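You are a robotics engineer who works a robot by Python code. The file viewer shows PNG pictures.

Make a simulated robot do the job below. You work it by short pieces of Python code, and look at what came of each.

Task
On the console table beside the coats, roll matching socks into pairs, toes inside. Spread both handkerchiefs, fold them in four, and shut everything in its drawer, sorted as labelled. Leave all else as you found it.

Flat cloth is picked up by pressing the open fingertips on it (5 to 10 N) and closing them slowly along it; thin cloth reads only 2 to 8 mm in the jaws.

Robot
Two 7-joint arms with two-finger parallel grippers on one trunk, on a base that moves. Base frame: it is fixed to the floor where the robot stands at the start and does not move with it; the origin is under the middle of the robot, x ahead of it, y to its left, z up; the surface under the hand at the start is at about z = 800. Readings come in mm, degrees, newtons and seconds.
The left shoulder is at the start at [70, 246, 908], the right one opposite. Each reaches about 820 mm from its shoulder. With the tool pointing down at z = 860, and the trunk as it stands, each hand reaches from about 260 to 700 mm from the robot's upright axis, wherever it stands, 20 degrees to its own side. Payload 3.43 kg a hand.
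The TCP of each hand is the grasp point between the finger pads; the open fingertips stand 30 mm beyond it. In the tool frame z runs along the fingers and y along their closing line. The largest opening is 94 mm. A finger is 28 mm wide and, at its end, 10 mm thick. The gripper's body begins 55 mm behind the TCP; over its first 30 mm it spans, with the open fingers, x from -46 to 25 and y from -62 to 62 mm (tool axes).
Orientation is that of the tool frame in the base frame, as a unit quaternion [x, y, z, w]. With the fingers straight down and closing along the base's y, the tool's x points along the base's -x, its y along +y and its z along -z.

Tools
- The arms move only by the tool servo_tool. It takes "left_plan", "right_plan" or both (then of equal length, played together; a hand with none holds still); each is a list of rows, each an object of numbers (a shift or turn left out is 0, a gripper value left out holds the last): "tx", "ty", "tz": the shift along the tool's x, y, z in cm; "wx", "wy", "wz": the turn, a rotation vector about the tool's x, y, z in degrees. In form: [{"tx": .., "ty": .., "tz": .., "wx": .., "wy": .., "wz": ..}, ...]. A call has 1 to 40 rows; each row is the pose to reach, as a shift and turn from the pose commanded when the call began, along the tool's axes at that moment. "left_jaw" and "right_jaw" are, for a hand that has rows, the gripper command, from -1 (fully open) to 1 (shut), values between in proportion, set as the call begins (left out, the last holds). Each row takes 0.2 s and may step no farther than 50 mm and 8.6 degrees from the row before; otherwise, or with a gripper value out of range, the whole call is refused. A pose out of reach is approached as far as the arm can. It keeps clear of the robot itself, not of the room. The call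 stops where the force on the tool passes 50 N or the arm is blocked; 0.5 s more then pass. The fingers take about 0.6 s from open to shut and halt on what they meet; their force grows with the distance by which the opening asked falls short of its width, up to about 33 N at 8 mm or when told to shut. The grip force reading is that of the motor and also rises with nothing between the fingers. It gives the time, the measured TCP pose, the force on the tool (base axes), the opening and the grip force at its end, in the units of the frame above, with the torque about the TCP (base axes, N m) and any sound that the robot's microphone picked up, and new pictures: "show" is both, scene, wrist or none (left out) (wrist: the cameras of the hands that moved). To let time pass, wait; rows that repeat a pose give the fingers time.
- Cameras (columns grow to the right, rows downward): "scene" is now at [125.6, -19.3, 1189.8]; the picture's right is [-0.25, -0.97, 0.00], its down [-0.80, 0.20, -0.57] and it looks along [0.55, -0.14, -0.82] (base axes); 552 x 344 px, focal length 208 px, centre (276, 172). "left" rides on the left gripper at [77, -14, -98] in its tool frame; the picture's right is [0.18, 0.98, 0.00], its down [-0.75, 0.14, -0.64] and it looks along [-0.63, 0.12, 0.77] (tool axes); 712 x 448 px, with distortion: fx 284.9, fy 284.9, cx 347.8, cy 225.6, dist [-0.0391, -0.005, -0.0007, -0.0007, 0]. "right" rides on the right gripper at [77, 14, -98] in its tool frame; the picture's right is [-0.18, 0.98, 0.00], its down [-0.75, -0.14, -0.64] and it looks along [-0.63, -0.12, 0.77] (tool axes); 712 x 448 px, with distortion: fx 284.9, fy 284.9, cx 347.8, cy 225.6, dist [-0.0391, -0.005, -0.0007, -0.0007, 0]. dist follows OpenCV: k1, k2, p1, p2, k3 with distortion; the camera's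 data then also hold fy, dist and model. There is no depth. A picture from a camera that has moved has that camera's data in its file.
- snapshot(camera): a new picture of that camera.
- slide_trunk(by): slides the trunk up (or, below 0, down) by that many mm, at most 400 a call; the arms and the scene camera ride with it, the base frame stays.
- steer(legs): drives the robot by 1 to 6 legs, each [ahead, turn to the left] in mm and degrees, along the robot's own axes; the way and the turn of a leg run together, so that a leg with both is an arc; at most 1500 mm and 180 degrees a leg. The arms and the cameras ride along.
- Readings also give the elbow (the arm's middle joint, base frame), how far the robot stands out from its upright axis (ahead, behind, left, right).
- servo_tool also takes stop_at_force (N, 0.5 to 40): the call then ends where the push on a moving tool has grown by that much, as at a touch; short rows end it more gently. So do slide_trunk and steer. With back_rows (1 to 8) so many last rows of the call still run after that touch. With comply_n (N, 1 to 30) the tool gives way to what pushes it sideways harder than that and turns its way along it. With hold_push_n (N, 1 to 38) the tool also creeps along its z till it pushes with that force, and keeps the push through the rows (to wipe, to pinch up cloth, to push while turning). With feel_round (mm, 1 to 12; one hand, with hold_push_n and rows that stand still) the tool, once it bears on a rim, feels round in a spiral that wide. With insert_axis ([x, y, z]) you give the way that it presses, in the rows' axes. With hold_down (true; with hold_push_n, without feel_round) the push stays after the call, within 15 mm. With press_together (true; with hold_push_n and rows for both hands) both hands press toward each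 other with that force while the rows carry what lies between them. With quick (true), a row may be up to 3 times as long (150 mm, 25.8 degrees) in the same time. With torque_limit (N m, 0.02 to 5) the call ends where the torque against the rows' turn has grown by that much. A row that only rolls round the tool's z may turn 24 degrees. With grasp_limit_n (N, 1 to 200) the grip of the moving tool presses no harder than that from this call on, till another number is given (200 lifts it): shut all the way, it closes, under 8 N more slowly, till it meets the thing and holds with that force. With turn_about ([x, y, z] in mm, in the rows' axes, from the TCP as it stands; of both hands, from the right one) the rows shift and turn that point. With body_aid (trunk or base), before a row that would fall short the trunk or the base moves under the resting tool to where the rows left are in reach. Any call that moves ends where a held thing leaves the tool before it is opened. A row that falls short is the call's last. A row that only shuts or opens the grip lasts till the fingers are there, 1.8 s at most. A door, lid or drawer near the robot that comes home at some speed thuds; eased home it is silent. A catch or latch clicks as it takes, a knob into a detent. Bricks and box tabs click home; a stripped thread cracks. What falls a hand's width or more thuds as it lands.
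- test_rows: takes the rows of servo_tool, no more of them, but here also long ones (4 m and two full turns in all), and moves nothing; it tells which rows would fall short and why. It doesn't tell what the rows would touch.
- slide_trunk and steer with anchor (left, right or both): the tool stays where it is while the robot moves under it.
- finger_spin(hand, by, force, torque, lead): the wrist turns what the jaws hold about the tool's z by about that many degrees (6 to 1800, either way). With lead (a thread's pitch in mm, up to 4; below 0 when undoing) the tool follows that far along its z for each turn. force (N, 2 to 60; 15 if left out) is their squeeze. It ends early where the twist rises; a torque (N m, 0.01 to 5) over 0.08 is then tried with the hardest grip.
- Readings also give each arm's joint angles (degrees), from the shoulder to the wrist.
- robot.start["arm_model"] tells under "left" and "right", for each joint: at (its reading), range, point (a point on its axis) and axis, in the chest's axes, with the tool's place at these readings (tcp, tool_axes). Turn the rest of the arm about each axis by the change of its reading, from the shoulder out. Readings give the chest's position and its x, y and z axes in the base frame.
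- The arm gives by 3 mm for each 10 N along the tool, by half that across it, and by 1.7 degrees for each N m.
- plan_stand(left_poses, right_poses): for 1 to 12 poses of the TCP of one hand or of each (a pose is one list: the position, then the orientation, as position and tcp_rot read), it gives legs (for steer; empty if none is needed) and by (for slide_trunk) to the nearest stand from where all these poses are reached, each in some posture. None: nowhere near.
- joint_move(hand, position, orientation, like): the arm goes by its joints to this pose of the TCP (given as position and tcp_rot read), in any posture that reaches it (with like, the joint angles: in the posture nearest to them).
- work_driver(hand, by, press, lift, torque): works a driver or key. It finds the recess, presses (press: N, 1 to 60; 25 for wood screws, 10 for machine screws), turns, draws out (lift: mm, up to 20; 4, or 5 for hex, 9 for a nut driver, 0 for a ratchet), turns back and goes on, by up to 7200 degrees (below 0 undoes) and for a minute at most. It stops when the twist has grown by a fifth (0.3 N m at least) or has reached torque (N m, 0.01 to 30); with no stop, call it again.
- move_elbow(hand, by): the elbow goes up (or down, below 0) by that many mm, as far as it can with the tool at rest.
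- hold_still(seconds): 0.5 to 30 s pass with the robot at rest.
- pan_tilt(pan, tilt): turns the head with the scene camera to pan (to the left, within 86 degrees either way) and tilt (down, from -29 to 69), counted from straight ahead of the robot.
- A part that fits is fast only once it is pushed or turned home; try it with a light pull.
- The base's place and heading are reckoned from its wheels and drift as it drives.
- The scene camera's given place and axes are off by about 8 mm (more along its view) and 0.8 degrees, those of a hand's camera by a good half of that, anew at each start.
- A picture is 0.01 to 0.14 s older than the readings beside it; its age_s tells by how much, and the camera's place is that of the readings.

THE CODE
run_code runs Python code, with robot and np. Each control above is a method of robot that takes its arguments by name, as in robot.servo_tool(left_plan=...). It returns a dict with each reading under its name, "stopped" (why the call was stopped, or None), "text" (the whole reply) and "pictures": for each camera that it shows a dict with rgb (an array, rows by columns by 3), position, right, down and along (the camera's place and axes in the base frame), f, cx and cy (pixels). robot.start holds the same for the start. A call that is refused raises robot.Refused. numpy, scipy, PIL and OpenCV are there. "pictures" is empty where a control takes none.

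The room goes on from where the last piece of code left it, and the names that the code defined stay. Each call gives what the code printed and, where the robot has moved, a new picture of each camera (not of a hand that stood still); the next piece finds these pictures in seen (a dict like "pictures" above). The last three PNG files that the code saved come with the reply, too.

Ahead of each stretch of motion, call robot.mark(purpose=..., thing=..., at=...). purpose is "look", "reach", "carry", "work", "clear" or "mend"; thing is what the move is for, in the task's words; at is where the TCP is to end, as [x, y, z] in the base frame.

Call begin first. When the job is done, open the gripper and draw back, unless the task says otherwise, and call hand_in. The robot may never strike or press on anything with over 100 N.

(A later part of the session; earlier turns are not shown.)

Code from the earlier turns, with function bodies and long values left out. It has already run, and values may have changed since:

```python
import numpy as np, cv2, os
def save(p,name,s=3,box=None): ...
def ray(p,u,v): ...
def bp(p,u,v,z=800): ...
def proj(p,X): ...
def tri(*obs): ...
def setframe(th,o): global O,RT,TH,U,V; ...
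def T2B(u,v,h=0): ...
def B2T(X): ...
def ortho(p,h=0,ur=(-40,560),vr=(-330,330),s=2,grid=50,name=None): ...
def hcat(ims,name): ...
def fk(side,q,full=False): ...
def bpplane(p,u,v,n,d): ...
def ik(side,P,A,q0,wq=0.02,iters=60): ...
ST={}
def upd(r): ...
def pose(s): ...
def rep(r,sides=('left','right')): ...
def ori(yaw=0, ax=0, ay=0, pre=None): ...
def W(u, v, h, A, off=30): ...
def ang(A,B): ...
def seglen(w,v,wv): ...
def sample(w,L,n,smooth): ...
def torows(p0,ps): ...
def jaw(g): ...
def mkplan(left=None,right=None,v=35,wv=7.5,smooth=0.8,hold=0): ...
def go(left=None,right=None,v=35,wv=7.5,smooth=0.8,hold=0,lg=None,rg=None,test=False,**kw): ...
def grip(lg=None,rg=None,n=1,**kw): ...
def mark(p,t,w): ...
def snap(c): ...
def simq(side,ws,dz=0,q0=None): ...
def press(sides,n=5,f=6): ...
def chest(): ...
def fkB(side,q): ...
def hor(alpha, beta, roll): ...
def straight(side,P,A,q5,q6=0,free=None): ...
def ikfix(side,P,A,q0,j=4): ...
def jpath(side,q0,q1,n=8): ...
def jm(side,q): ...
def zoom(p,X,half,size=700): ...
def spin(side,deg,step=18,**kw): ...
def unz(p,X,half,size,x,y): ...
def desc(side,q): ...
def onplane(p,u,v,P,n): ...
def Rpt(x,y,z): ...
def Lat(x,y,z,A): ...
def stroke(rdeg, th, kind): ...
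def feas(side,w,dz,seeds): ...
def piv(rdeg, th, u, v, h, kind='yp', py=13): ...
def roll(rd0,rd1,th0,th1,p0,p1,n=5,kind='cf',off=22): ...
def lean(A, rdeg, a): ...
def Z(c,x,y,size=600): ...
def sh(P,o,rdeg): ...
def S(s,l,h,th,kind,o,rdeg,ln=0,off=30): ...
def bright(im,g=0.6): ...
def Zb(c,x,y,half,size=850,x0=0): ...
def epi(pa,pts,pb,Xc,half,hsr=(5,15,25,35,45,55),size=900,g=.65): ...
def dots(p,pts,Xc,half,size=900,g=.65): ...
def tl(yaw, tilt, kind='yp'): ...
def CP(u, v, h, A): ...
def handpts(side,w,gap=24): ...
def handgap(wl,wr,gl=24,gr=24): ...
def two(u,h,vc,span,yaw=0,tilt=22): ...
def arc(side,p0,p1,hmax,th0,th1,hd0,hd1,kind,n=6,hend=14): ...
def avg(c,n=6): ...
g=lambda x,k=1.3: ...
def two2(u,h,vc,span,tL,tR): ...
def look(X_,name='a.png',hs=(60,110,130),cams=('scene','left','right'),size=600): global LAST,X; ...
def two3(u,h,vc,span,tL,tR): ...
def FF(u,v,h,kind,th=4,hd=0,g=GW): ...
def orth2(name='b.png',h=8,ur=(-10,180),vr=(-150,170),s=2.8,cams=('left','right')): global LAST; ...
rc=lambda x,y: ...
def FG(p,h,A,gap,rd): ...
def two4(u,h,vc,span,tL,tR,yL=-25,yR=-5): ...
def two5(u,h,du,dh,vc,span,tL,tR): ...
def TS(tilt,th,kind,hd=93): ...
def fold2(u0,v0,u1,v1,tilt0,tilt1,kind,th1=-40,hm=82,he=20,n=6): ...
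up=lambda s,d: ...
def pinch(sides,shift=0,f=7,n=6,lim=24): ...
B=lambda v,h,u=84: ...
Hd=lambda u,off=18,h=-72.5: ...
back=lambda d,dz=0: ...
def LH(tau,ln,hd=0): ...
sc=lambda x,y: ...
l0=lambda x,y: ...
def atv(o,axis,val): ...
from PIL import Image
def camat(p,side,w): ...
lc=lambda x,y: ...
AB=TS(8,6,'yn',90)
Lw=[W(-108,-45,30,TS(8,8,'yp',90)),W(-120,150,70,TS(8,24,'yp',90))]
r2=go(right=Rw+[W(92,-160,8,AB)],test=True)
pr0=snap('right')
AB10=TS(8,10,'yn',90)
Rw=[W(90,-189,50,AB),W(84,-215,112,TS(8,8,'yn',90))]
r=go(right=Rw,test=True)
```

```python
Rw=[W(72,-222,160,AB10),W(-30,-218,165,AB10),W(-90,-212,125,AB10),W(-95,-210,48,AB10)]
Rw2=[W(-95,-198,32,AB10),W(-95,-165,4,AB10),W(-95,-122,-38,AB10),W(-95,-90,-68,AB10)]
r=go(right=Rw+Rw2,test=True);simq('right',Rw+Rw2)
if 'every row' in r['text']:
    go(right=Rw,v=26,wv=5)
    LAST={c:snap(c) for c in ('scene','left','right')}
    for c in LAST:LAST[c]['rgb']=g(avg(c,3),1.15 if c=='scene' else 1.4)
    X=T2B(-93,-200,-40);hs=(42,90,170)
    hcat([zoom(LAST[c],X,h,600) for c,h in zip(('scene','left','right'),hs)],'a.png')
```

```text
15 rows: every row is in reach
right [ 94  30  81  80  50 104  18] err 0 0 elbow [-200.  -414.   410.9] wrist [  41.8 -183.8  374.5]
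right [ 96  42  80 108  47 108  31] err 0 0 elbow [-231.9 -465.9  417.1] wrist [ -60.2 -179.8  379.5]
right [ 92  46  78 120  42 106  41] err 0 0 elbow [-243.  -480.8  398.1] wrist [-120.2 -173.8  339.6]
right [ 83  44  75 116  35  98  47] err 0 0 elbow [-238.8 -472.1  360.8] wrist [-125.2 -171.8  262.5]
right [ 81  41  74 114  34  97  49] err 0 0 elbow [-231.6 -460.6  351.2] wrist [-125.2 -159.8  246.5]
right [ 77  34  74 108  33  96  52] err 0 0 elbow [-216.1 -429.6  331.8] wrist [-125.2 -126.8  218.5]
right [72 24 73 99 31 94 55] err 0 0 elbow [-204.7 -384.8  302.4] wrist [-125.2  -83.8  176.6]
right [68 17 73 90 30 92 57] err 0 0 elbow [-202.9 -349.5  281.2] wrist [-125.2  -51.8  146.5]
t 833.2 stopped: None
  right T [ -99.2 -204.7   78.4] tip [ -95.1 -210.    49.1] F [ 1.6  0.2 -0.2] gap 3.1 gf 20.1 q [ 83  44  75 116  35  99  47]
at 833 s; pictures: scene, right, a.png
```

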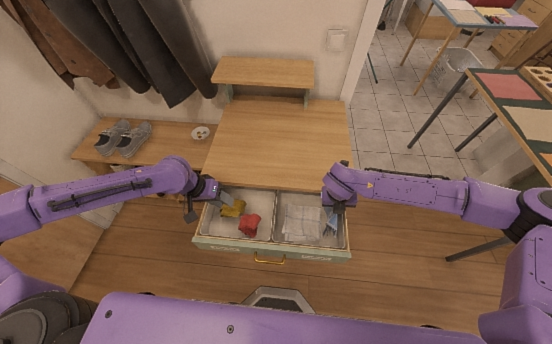

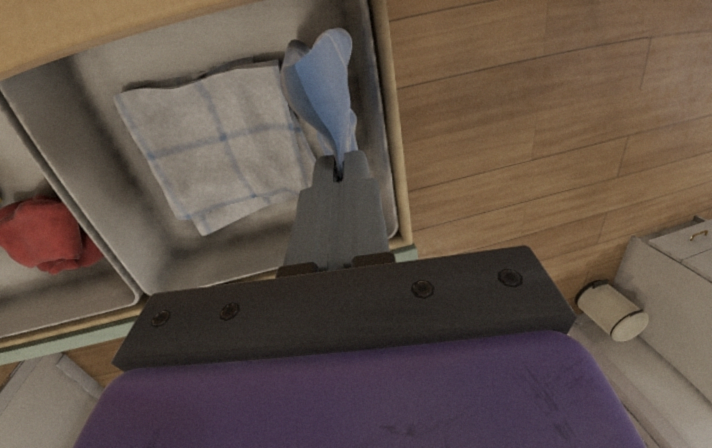

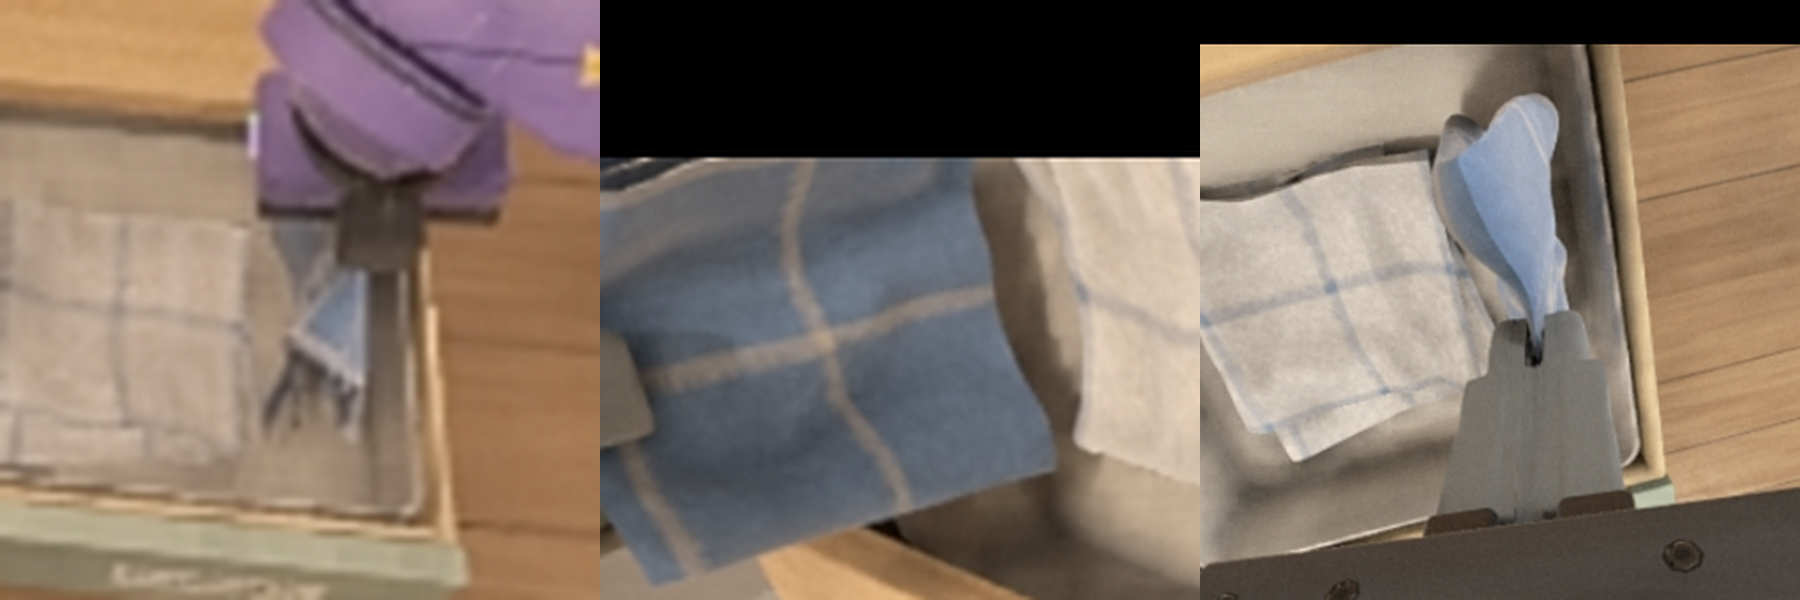

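```python
Xp,e=tri(Z('left',1055,468),Z('right',1460,118));print('far corner',B2T(Xp),e)
Xp,e=tri(Z('left',1080,442),Z('right',1428,150));print('white far corner',B2T(Xp),e)
for p in [(975,165),(995,292),(1050,415),(1055,468)]:print(p,[atv(Z('left',*p),1,v_) for v_ in (-190,-205)])
for p in [(268,432),(355,438)]:print(p,[atv(Z('scene',*p),2,h_) for h_ in (-60,-75)])
print('white edge',[atv(Z('right',*p),2,-86) for p in [(1428,150),(1450,272),(1483,345)]],[atv(Z('scene',*p),2,-86) for p in [(248,228),(248,330),(250,420)]])
```

```text
far corner [ -20.  -202.6  -77.3] [0.8235459717467042, 0.8235459717467197]
white far corner [ -31.3 -185.8  -81.3] [1.752945626414866, 1.7529456264148997]
(975, 165) [array([-129.3, -190. ,  -75.1]), array([-126. , -205. ,  -85.3])]
(995, 292) [array([ -90.8, -190. ,  -68.1]), array([ -85.9, -205. ,  -78. ])]
(1050, 415) [array([ -45. , -190. ,  -74.4]), array([ -38.3, -205. ,  -84.5])]
(1055, 468) [array([ -25.4, -190. ,  -69.1]), array([ -17.9, -205. ,  -79.1])]
(268, 432) [array([-153.1, -182.2,  -60. ]), array([-148. , -185.2,  -75. ])]
(355, 438) [array([-152.1, -225. ,  -60. ]), array([-146.9, -228.9,  -75. ])]
white edge [array([ -29.6, -184.8,  -86. ]), array([ -85.1, -178.1,  -86. ]), array([-127.4, -183.8,  -86. ])] [array([ -30.3, -180.3,  -86. ]), array([ -90.1, -178.6,  -86. ]), array([-138.9, -178.3,  -86. ])]
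at 833 s; pictures: none, as the robot has not moved
```

```python
Rw2=[W(-95,-192,46,AB10),W(-95,-160,24,AB10),W(-95,-120,-13,AB10),W(-95,-86,-46,AB10),W(-95,-68,-64,AB10)]
r=go(right=Rw2,test=True);print(handgap(pose('left'),Rw2[-1]))
if 'every row' in r['text']:
    go(right=Rw2,v=17,wv=5)
    LAST={c:snap(c) for c in ('scene','left','right')}
    for c in LAST:LAST[c]['rgb']=g(avg(c,3),1.15 if c=='scene' else 1.4)
    X=T2B(-93,-120,-75);hs=(42,110,200)
    hcat([zoom(LAST[c],X,h,600) for c,h in zip(('scene','left','right'),hs)],'a.png')
```

```text
7 rows: every row is in reach
105.88192031143763
t 836.3 stopped: None
  right T [-99.4 -62.7 -34.8] tip [-95.3 -68.  -64. ] F [ 1.4 -1.1  0.5] gap 3.1 gf 19.8 q [68 13 74 88 31 93 57]
at 836 s; pictures: scene, right, a.png
```

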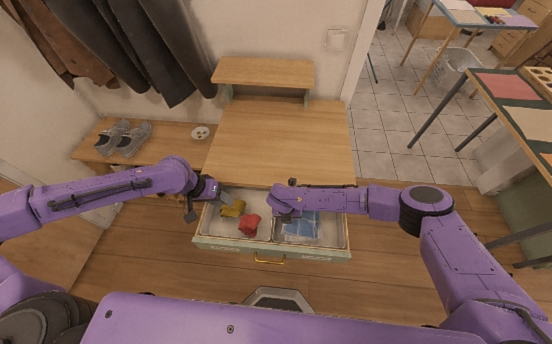

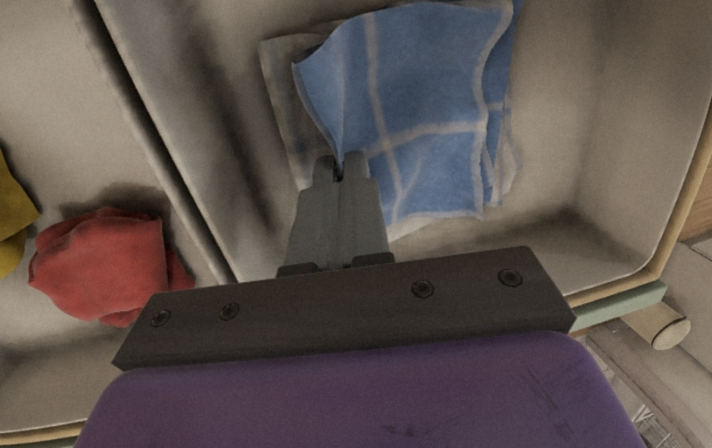

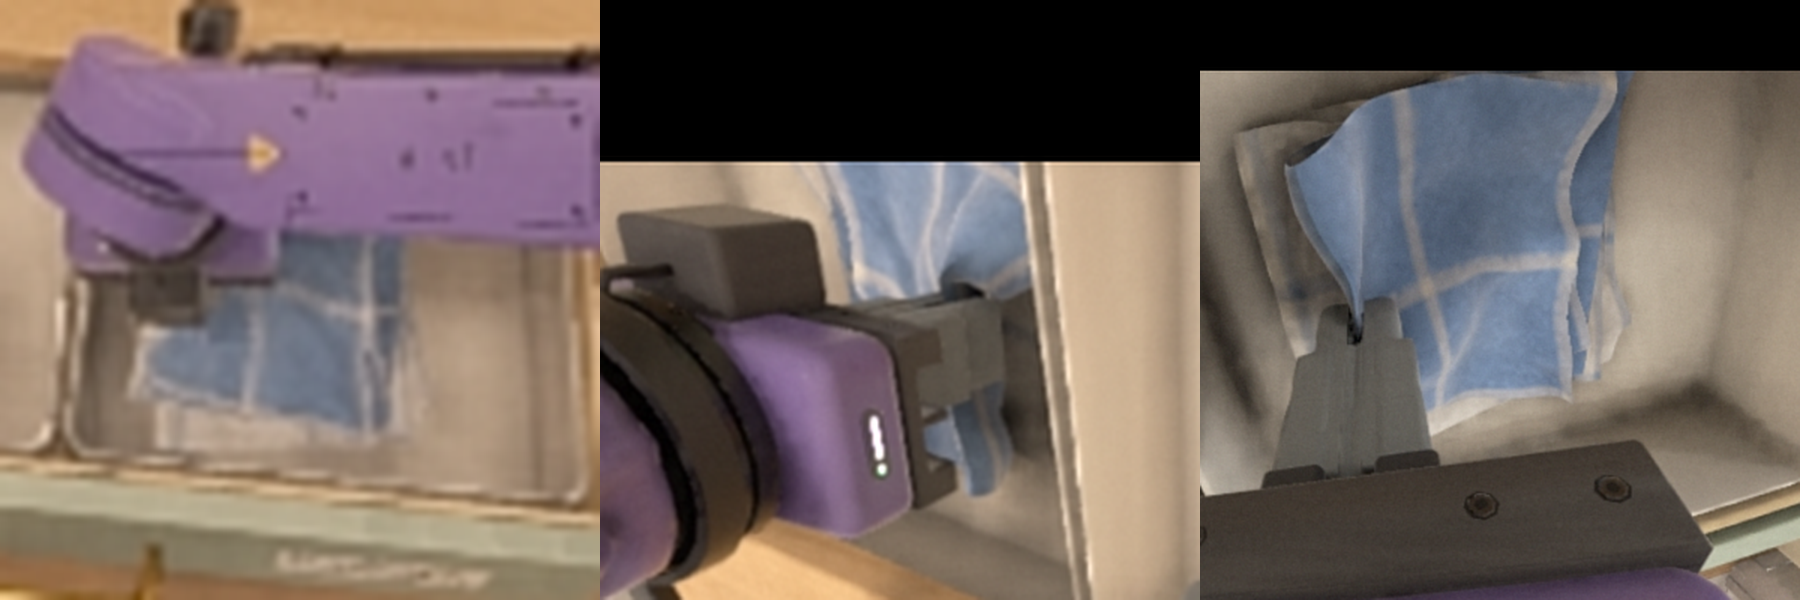

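```python
B7=TS(8,8,'yn',90);B4=TS(8,4,'yn',90)
go(right=[W(-95,-68,-77,B7)],v=9,stop_at_force=3)
mark('clear','blue handkerchief (folded)',W(-105,-70,10,B4))
go(right=[W(-95,-56,-76,B4)],rg=34,v=7,hold=1)
go(right=[W(-96,-57,-50,B4),W(-112,-75,15,B4)],v=20)
LAST={c:snap(c) for c in ('scene','left','right')}
for c in LAST:LAST[c]['rgb']=g(avg(c,3),1.15 if c=='scene' else 1.4)
hcat([ortho(LAST['right'],h=-72,ur=(-200,20),vr=(-250,0),s=3.4,grid=20)[0],ortho(LAST['scene'],h=-72,ur=(-200,20),vr=(-250,0),s=3.4,grid=20)[0]],'b.png')
```

```text
t 837.6 stopped: None
  right T [-98.9 -64.3 -47.9] tip [-94.8 -68.4 -77.3] F [ 1.   0.1 -0.1] gap 3.1 gf 19.4 q [66 14 74 87 30 90 57]
t 838.9 stopped: None
  right T [-99.2 -53.2 -46.2] tip [-95.  -55.3 -75.8] F [0.9 0.  0.3] gap 34.0 gf 0.1 q [65 15 76 88 31 86 58]
t 840.8 stopped: None
  right T [-116.6  -72.6   44.8] tip [-112.4  -74.6   15.2] F [ 0.4 -0.3  0.3] gap 34.0 gf 0.0 q [ 74  23  79 106  33  97  58]
at 841 s; pictures: scene, right, b.png
```

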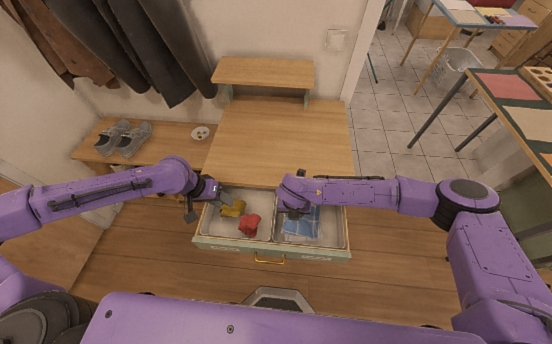

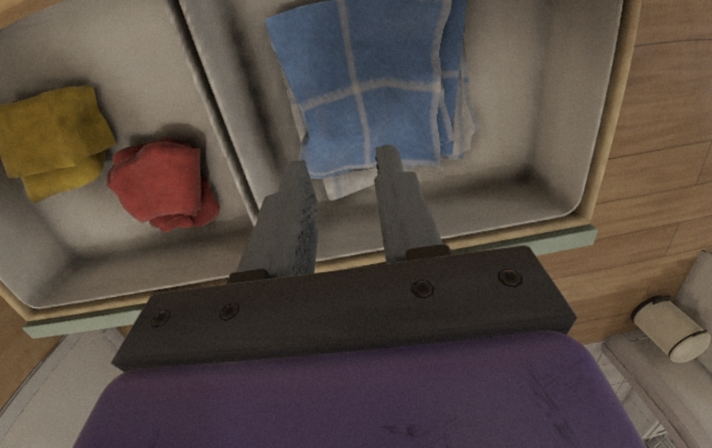

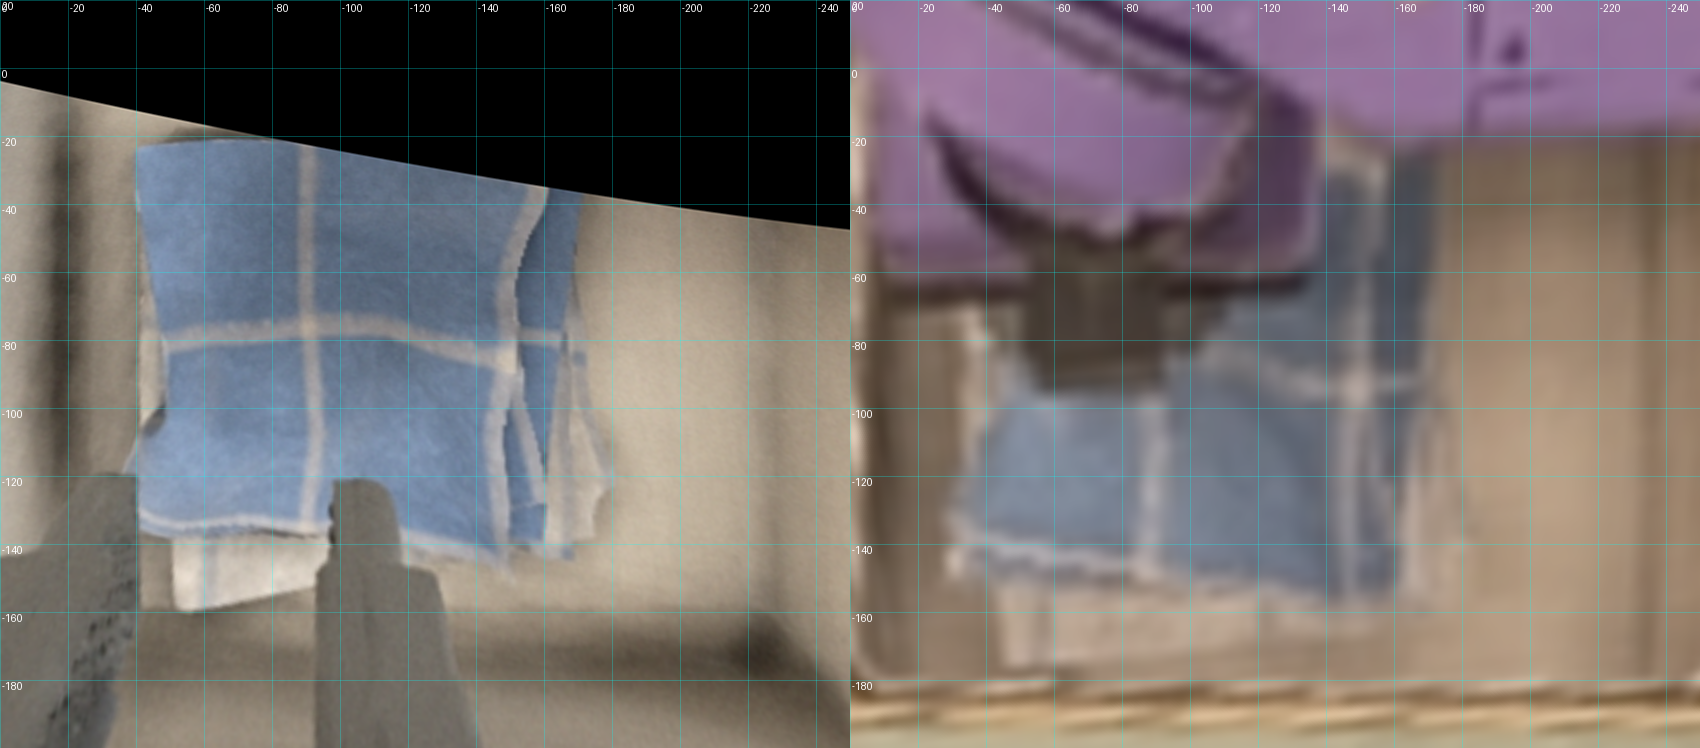

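```python
for c in ('left','right'):LAST[c]['rgb']=g(avg(c,8),1.5)
Image.fromarray(LAST['left']['rgb']).crop((130,0,490,200)).resize((1800,1000),Image.BICUBIC).save('a.png')
Image.fromarray(LAST['right']['rgb']).crop((0,0,490,250)).resize((1960,1000),Image.BICUBIC).save('b.png')
```

```text
at 841 s; pictures: a.png, b.png
```

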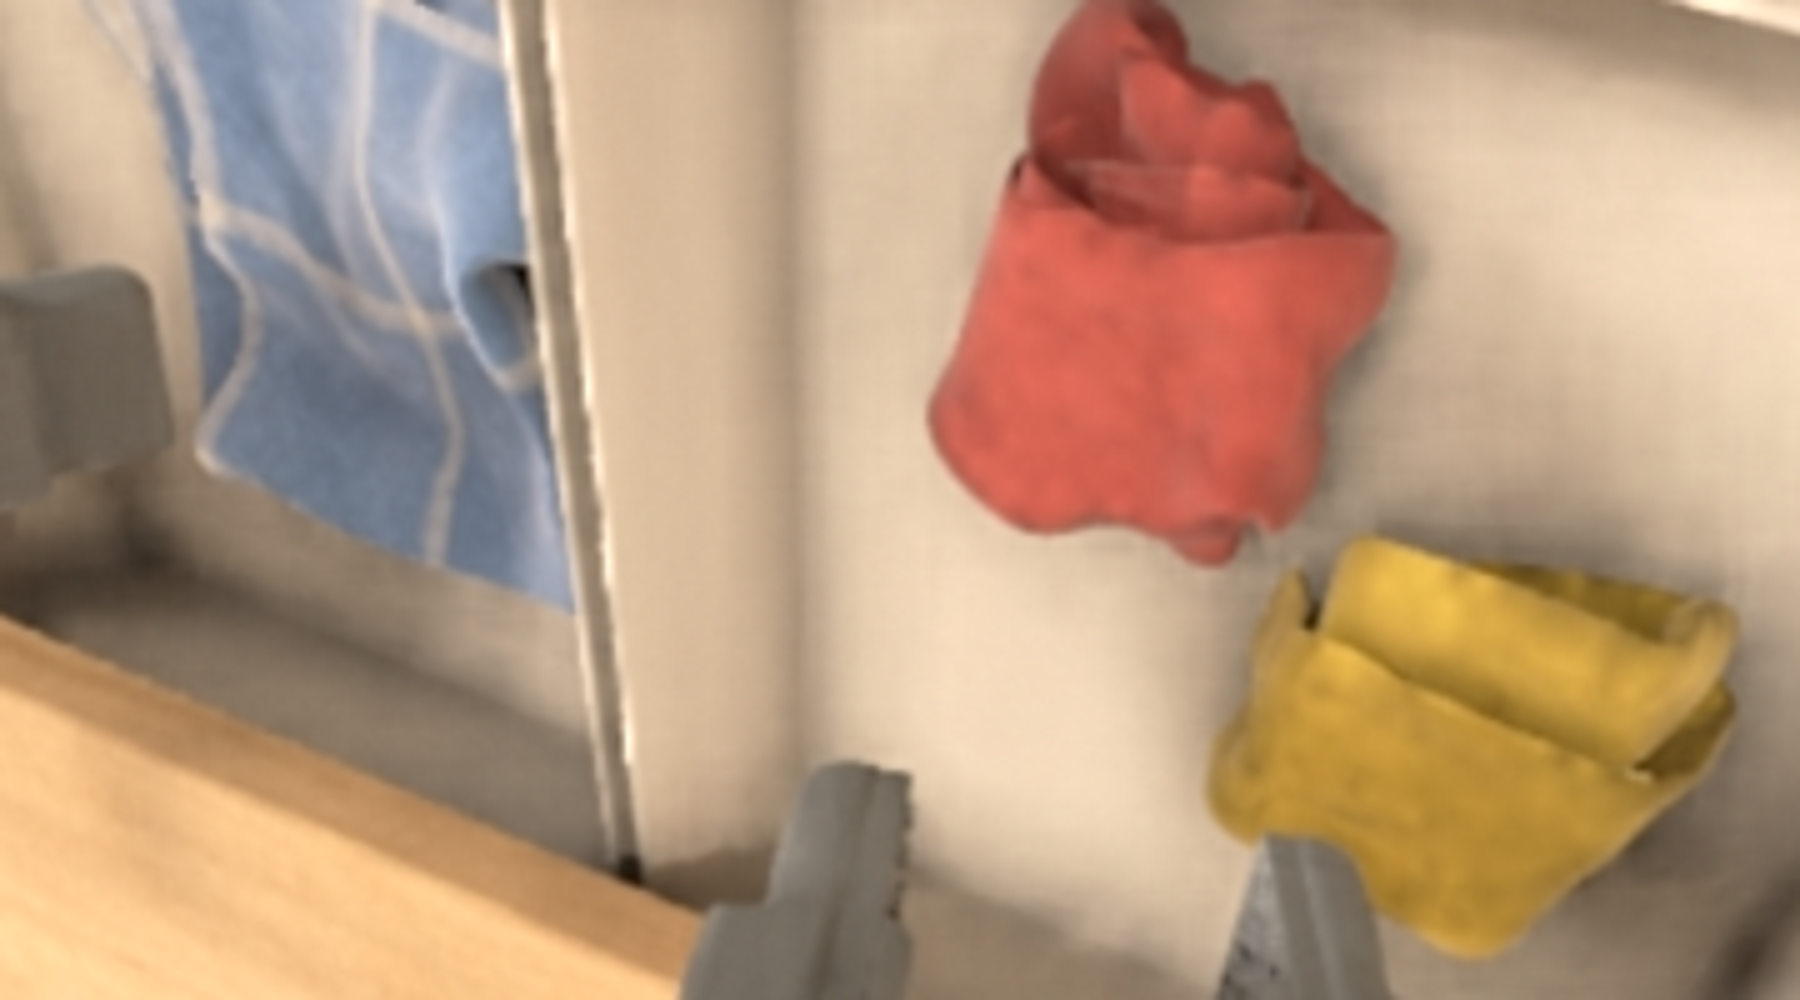

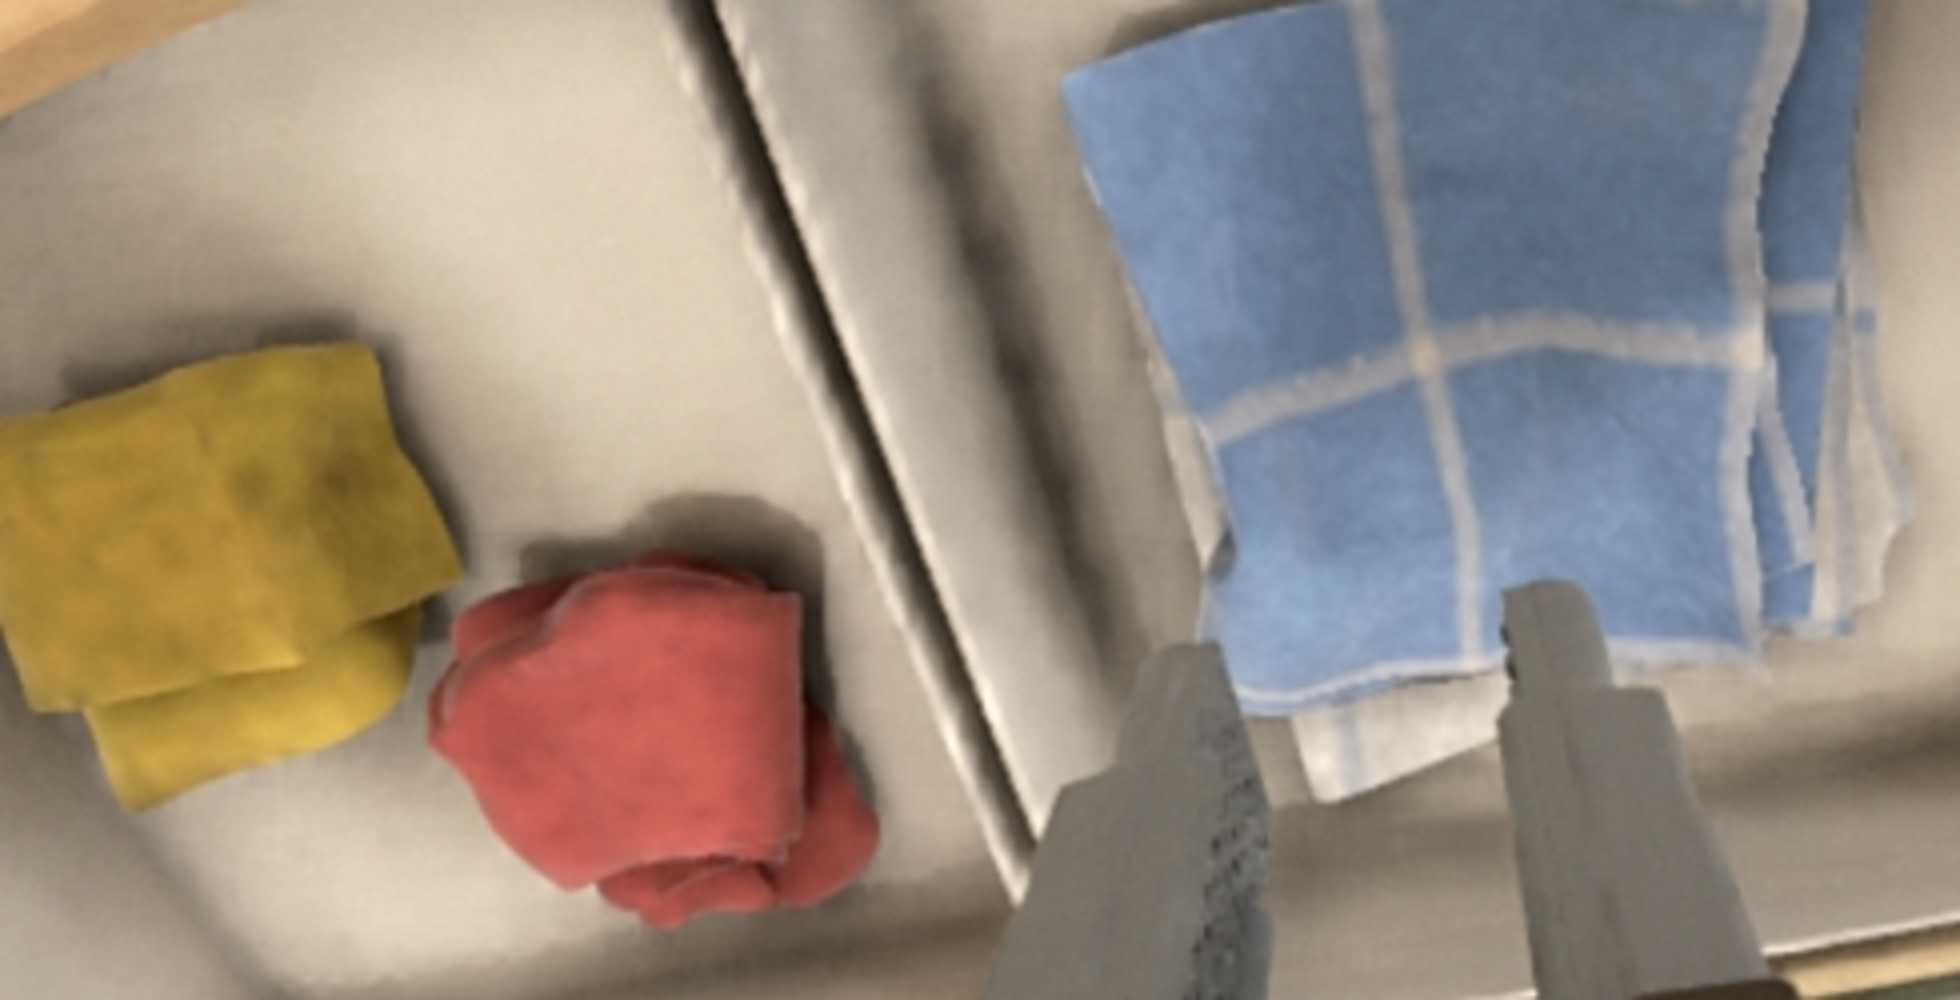

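```python
lz=lambda x,y:(LAST['left'],130+x/5,y/5);rz=lambda x,y:(LAST['right'],x/4,y/4)
for n,obs in dict(hump=[lz(510,385),rz(1210,432)],cross=[lz(420,320),rz(1425,357)],edge=[lz(210,212),rz(1748,350)],farstripe=[lz(432,565),rz(1362,0)],nearstripe=[lz(372,3),rz(1468,665)],
   red_fr=[lz(945,440),rz(800,595)],red_nr=[lz(1030,165),rz(790,860)],red_nl=[lz(1392,238),rz(432,740)],y_in=[lz(1365,538),rz(405,690)],y_cuff=[lz(1298,570),rz(460,578)],y_out=[lz(1645,778),rz(35,708)],y_ridge=[lz(1320,635),rz(300,660)]).items():
    Xp,e=tri(*obs);print(n,B2T(Xp),np.round(e,1))
```

```text
hump [-81.5 -50.4 -68.5] [0.7 0.7]
cross [-79.6 -92.4 -86.9] [1.6 1.6]
edge [ -90.2 -154.7  -86.6] [1.7 1.7]
farstripe [-23.7 -91.3 -74.3] [1.5 1.5]
nearstripe [-142.6  -90.7  -87.6] [1.4 1.4]
red_fr [-94.2  46.4 -86.3] [2.8 2.8]
red_nr [-148.7   67.4  -73.4] [0.7 0.7]
red_nl [-128.1  135.2  -91.6] [20.5 20.5]
y_in [-97.9 138.7 -86.3] [1.4 1.4]
y_cuff [ -80.4  124.1 -101.4] [1.7 1.7]
y_out [-79.6 204.1 -67.9] [2.2 2.2]
y_ridge [-84.7 139.  -68.3] [2.3 2.3]
at 841 s; pictures: none, as the robot has not moved
```

```python
B0=TS(6,-4,'yn',90)
Rw=[W(-92,-66,-45,B0),W(-88,-62,-66,B0)];Rp=[W(-88,-55,-80,B0),W(-88,-48,-93,B0)]
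r=go(right=Rw+Rp,test=True)
if 'every row' in r['text']:
    mark('work','blue handkerchief (pat the spine flat)',Rp[-1])
    go(right=Rw,v=22,rg=3)
    go(right=Rp,v=8,stop_at_force=3)
    go(right=[W(-88,-49,-70,B0),W(-108,-66,5,B4)],v=20)
    LAST={c:snap(c) for c in ('scene','left','right')}
    for c in ('left','right'):LAST[c]['rgb']=g(avg(c,5),1.5)
    hcat([Image.fromarray(LAST['left']['rgb']).crop((130,0,290,160)).resize((800,800),Image.BICUBIC),Image.fromarray(LAST['right']['rgb']).crop((240,0,500,200)).resize((1040,800),Image.BICUBIC)],'a.png')
```

```text
5 rows: every row is in reach
t 842.6 stopped: None
  right T [-91.2 -64.8 -36.2] tip [-88.2 -62.7 -66. ] F [0.1 0.  0.2] gap 2.0 gf 0.1 q [63 22 81 92 36 80 54]
t 844.6 stopped: None
  right T [-91.2 -50.  -63.1] tip [-88.2 -47.9 -92.9] F [ 0.4 -0.5  0.1] gap 2.0 gf 0.1 q [60 18 80 86 35 77 54]
t 846.5 stopped: None
  right T [-112.3  -63.9   33.9] tip [-108.1  -66.     4.3] F [ 0.1  0.7 -0.2] gap 2.0 gf 0.0 q [ 73  21  78 102  33  96  58]
at 847 s; pictures: scene, right, a.png
```

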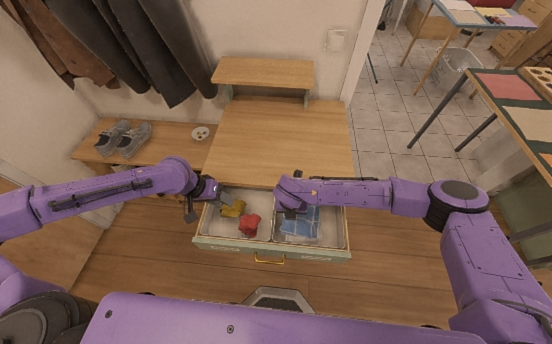

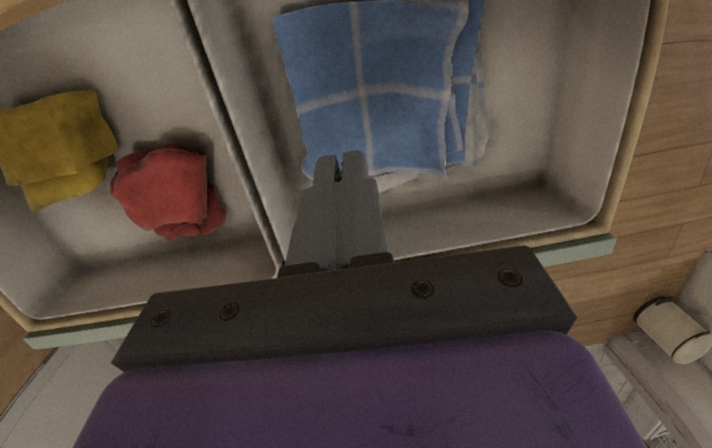

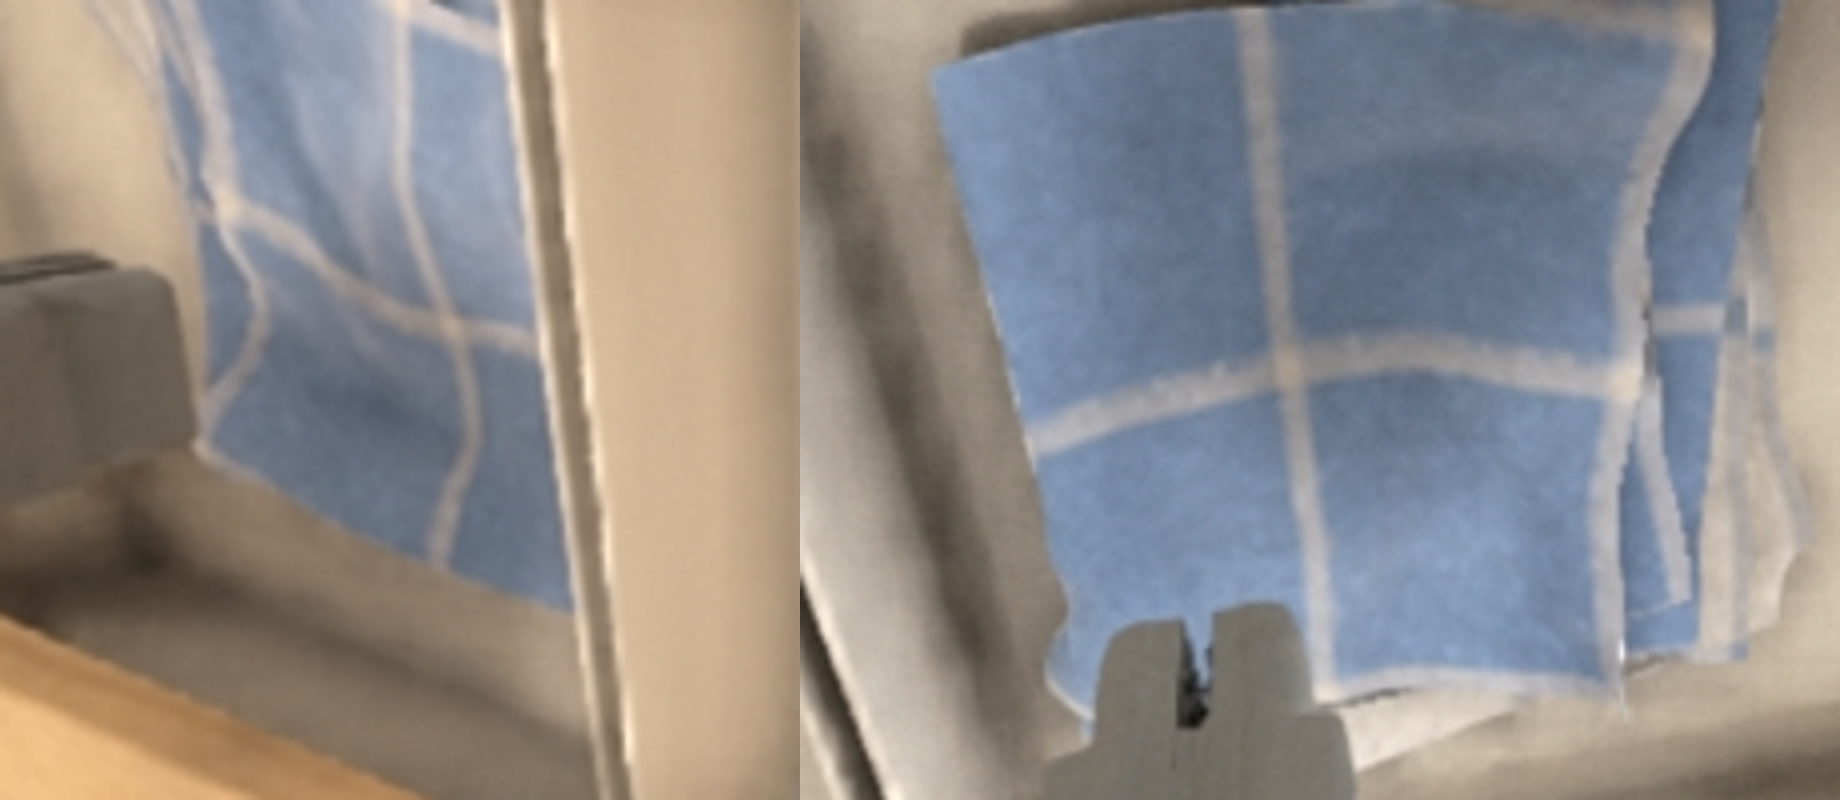

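```python
LAST['right']['rgb']=g(avg('right',10),1.5)
hcat([ortho(LAST['right'],h=-90,ur=(-185,-5),vr=(-205,-20),s=6,grid=20)[0]],'a.png')
Image.fromarray(LAST['right']['rgb']).crop((410,50,510,190)).resize((800,1120),Image.BICUBIC).save('b.png')
```

```text
at 847 s; pictures: a.png, b.png
```

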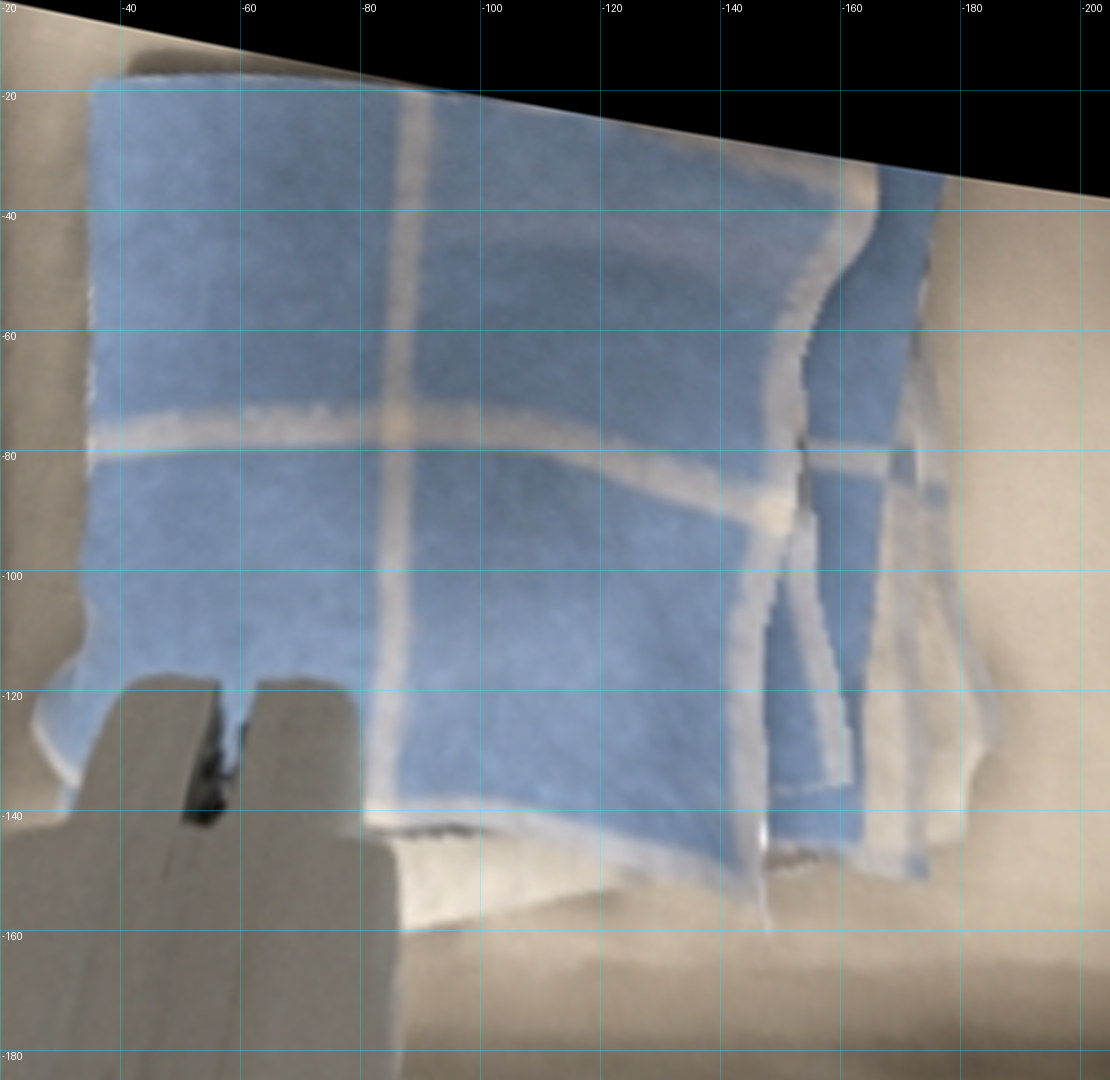

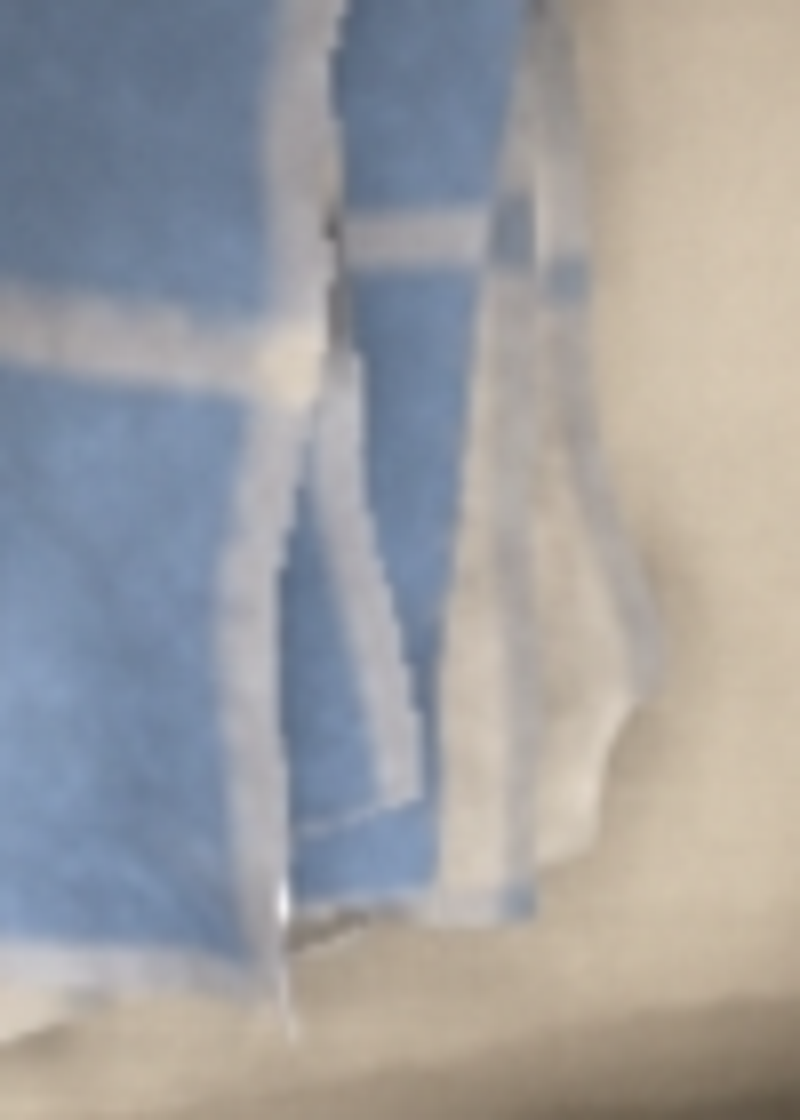

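```python
for t0,vv in ((36,-30),(30,-40),(24,-60),(20,-90)):
    P=lambda u,h,t,v_=vv:W(u,v_,h,TS(t,0,'yn',90))
    Rw=[P(-190,22,t0*0.55,-55),P(-258,4,t0*0.9),P(-257,-49,t0)]
    Rp=[P(-236,-49,t0),P(-35,-49,38),P(-2,-49,38)]
    r=go(right=Rw+Rp,test=True)
    if 'every row' in r['text']:print(t0,vv);simq('right',Rw+Rp);break
print([round(handgap(pose('left'),w)) for w in Rw+Rp])
```

```text
16 rows: every row is in reach
36 -30
right [ 74  22  71 123  13 102  78] err 0 0 elbow [-198.3 -374.1  310.3] wrist [-264.5  -55.1  229. ]
right [ 73   4  57 125  -8 118  93] err 0 0 elbow [-189.4 -287.5  298.2] wrist [-375.9  -30.1  189.8]
right [ 68   1  50 116 -15 115  97] err 0 0 elbow [-202.4 -273.7  268.8] wrist [-386.3  -30.   129. ]
right [ 68   3  52 115 -14 112  96] err 0 0 elbow [-200.4 -285.1  272.1] wrist [-365.3  -30.   129. ]
right [70 12 65 92  2 82 84] err 0 0 elbow [-197.1 -324.4  284.1] wrist [-170.5  -30.2  124.4]
right [69 11 67 86  5 78 81] err 0 0 elbow [-197.  -319.8  283.2] wrist [-137.5  -30.   124.3]
[132, 157, 180, 168, 103, 112]
at 847 s; pictures: scene
```

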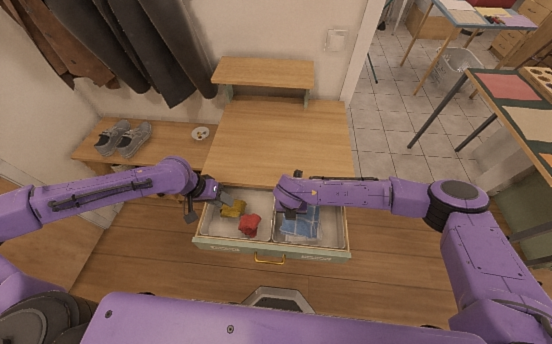

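```python
mark('reach','drawer (front)',Rw[-1])
r=go(right=Rw,v=30,wv=7)
LAST={c:snap(c) for c in ('scene','left','right')}
LAST['scene']['rgb']=g(avg('scene',6),1.15)
Image.fromarray(LAST['scene']['rgb']).crop((180,160,380,290)).resize((1400,910),Image.BICUBIC).save('a.png')
Image.fromarray(g(avg('right',4),1.5)).resize((1424,896),Image.BICUBIC).save('b.png')
```

```text
t 849.0 stopped: None
  right T [-274.8  -30.1  -24.9] tip [-257.   -30.   -49.1] F [ 1.1 -0.4  1.4] gap 2.0 gf 0.0 q [ 67   1  50 116 -16 116  97]
at 849 s; pictures: scene, right, a.png, b.png
```

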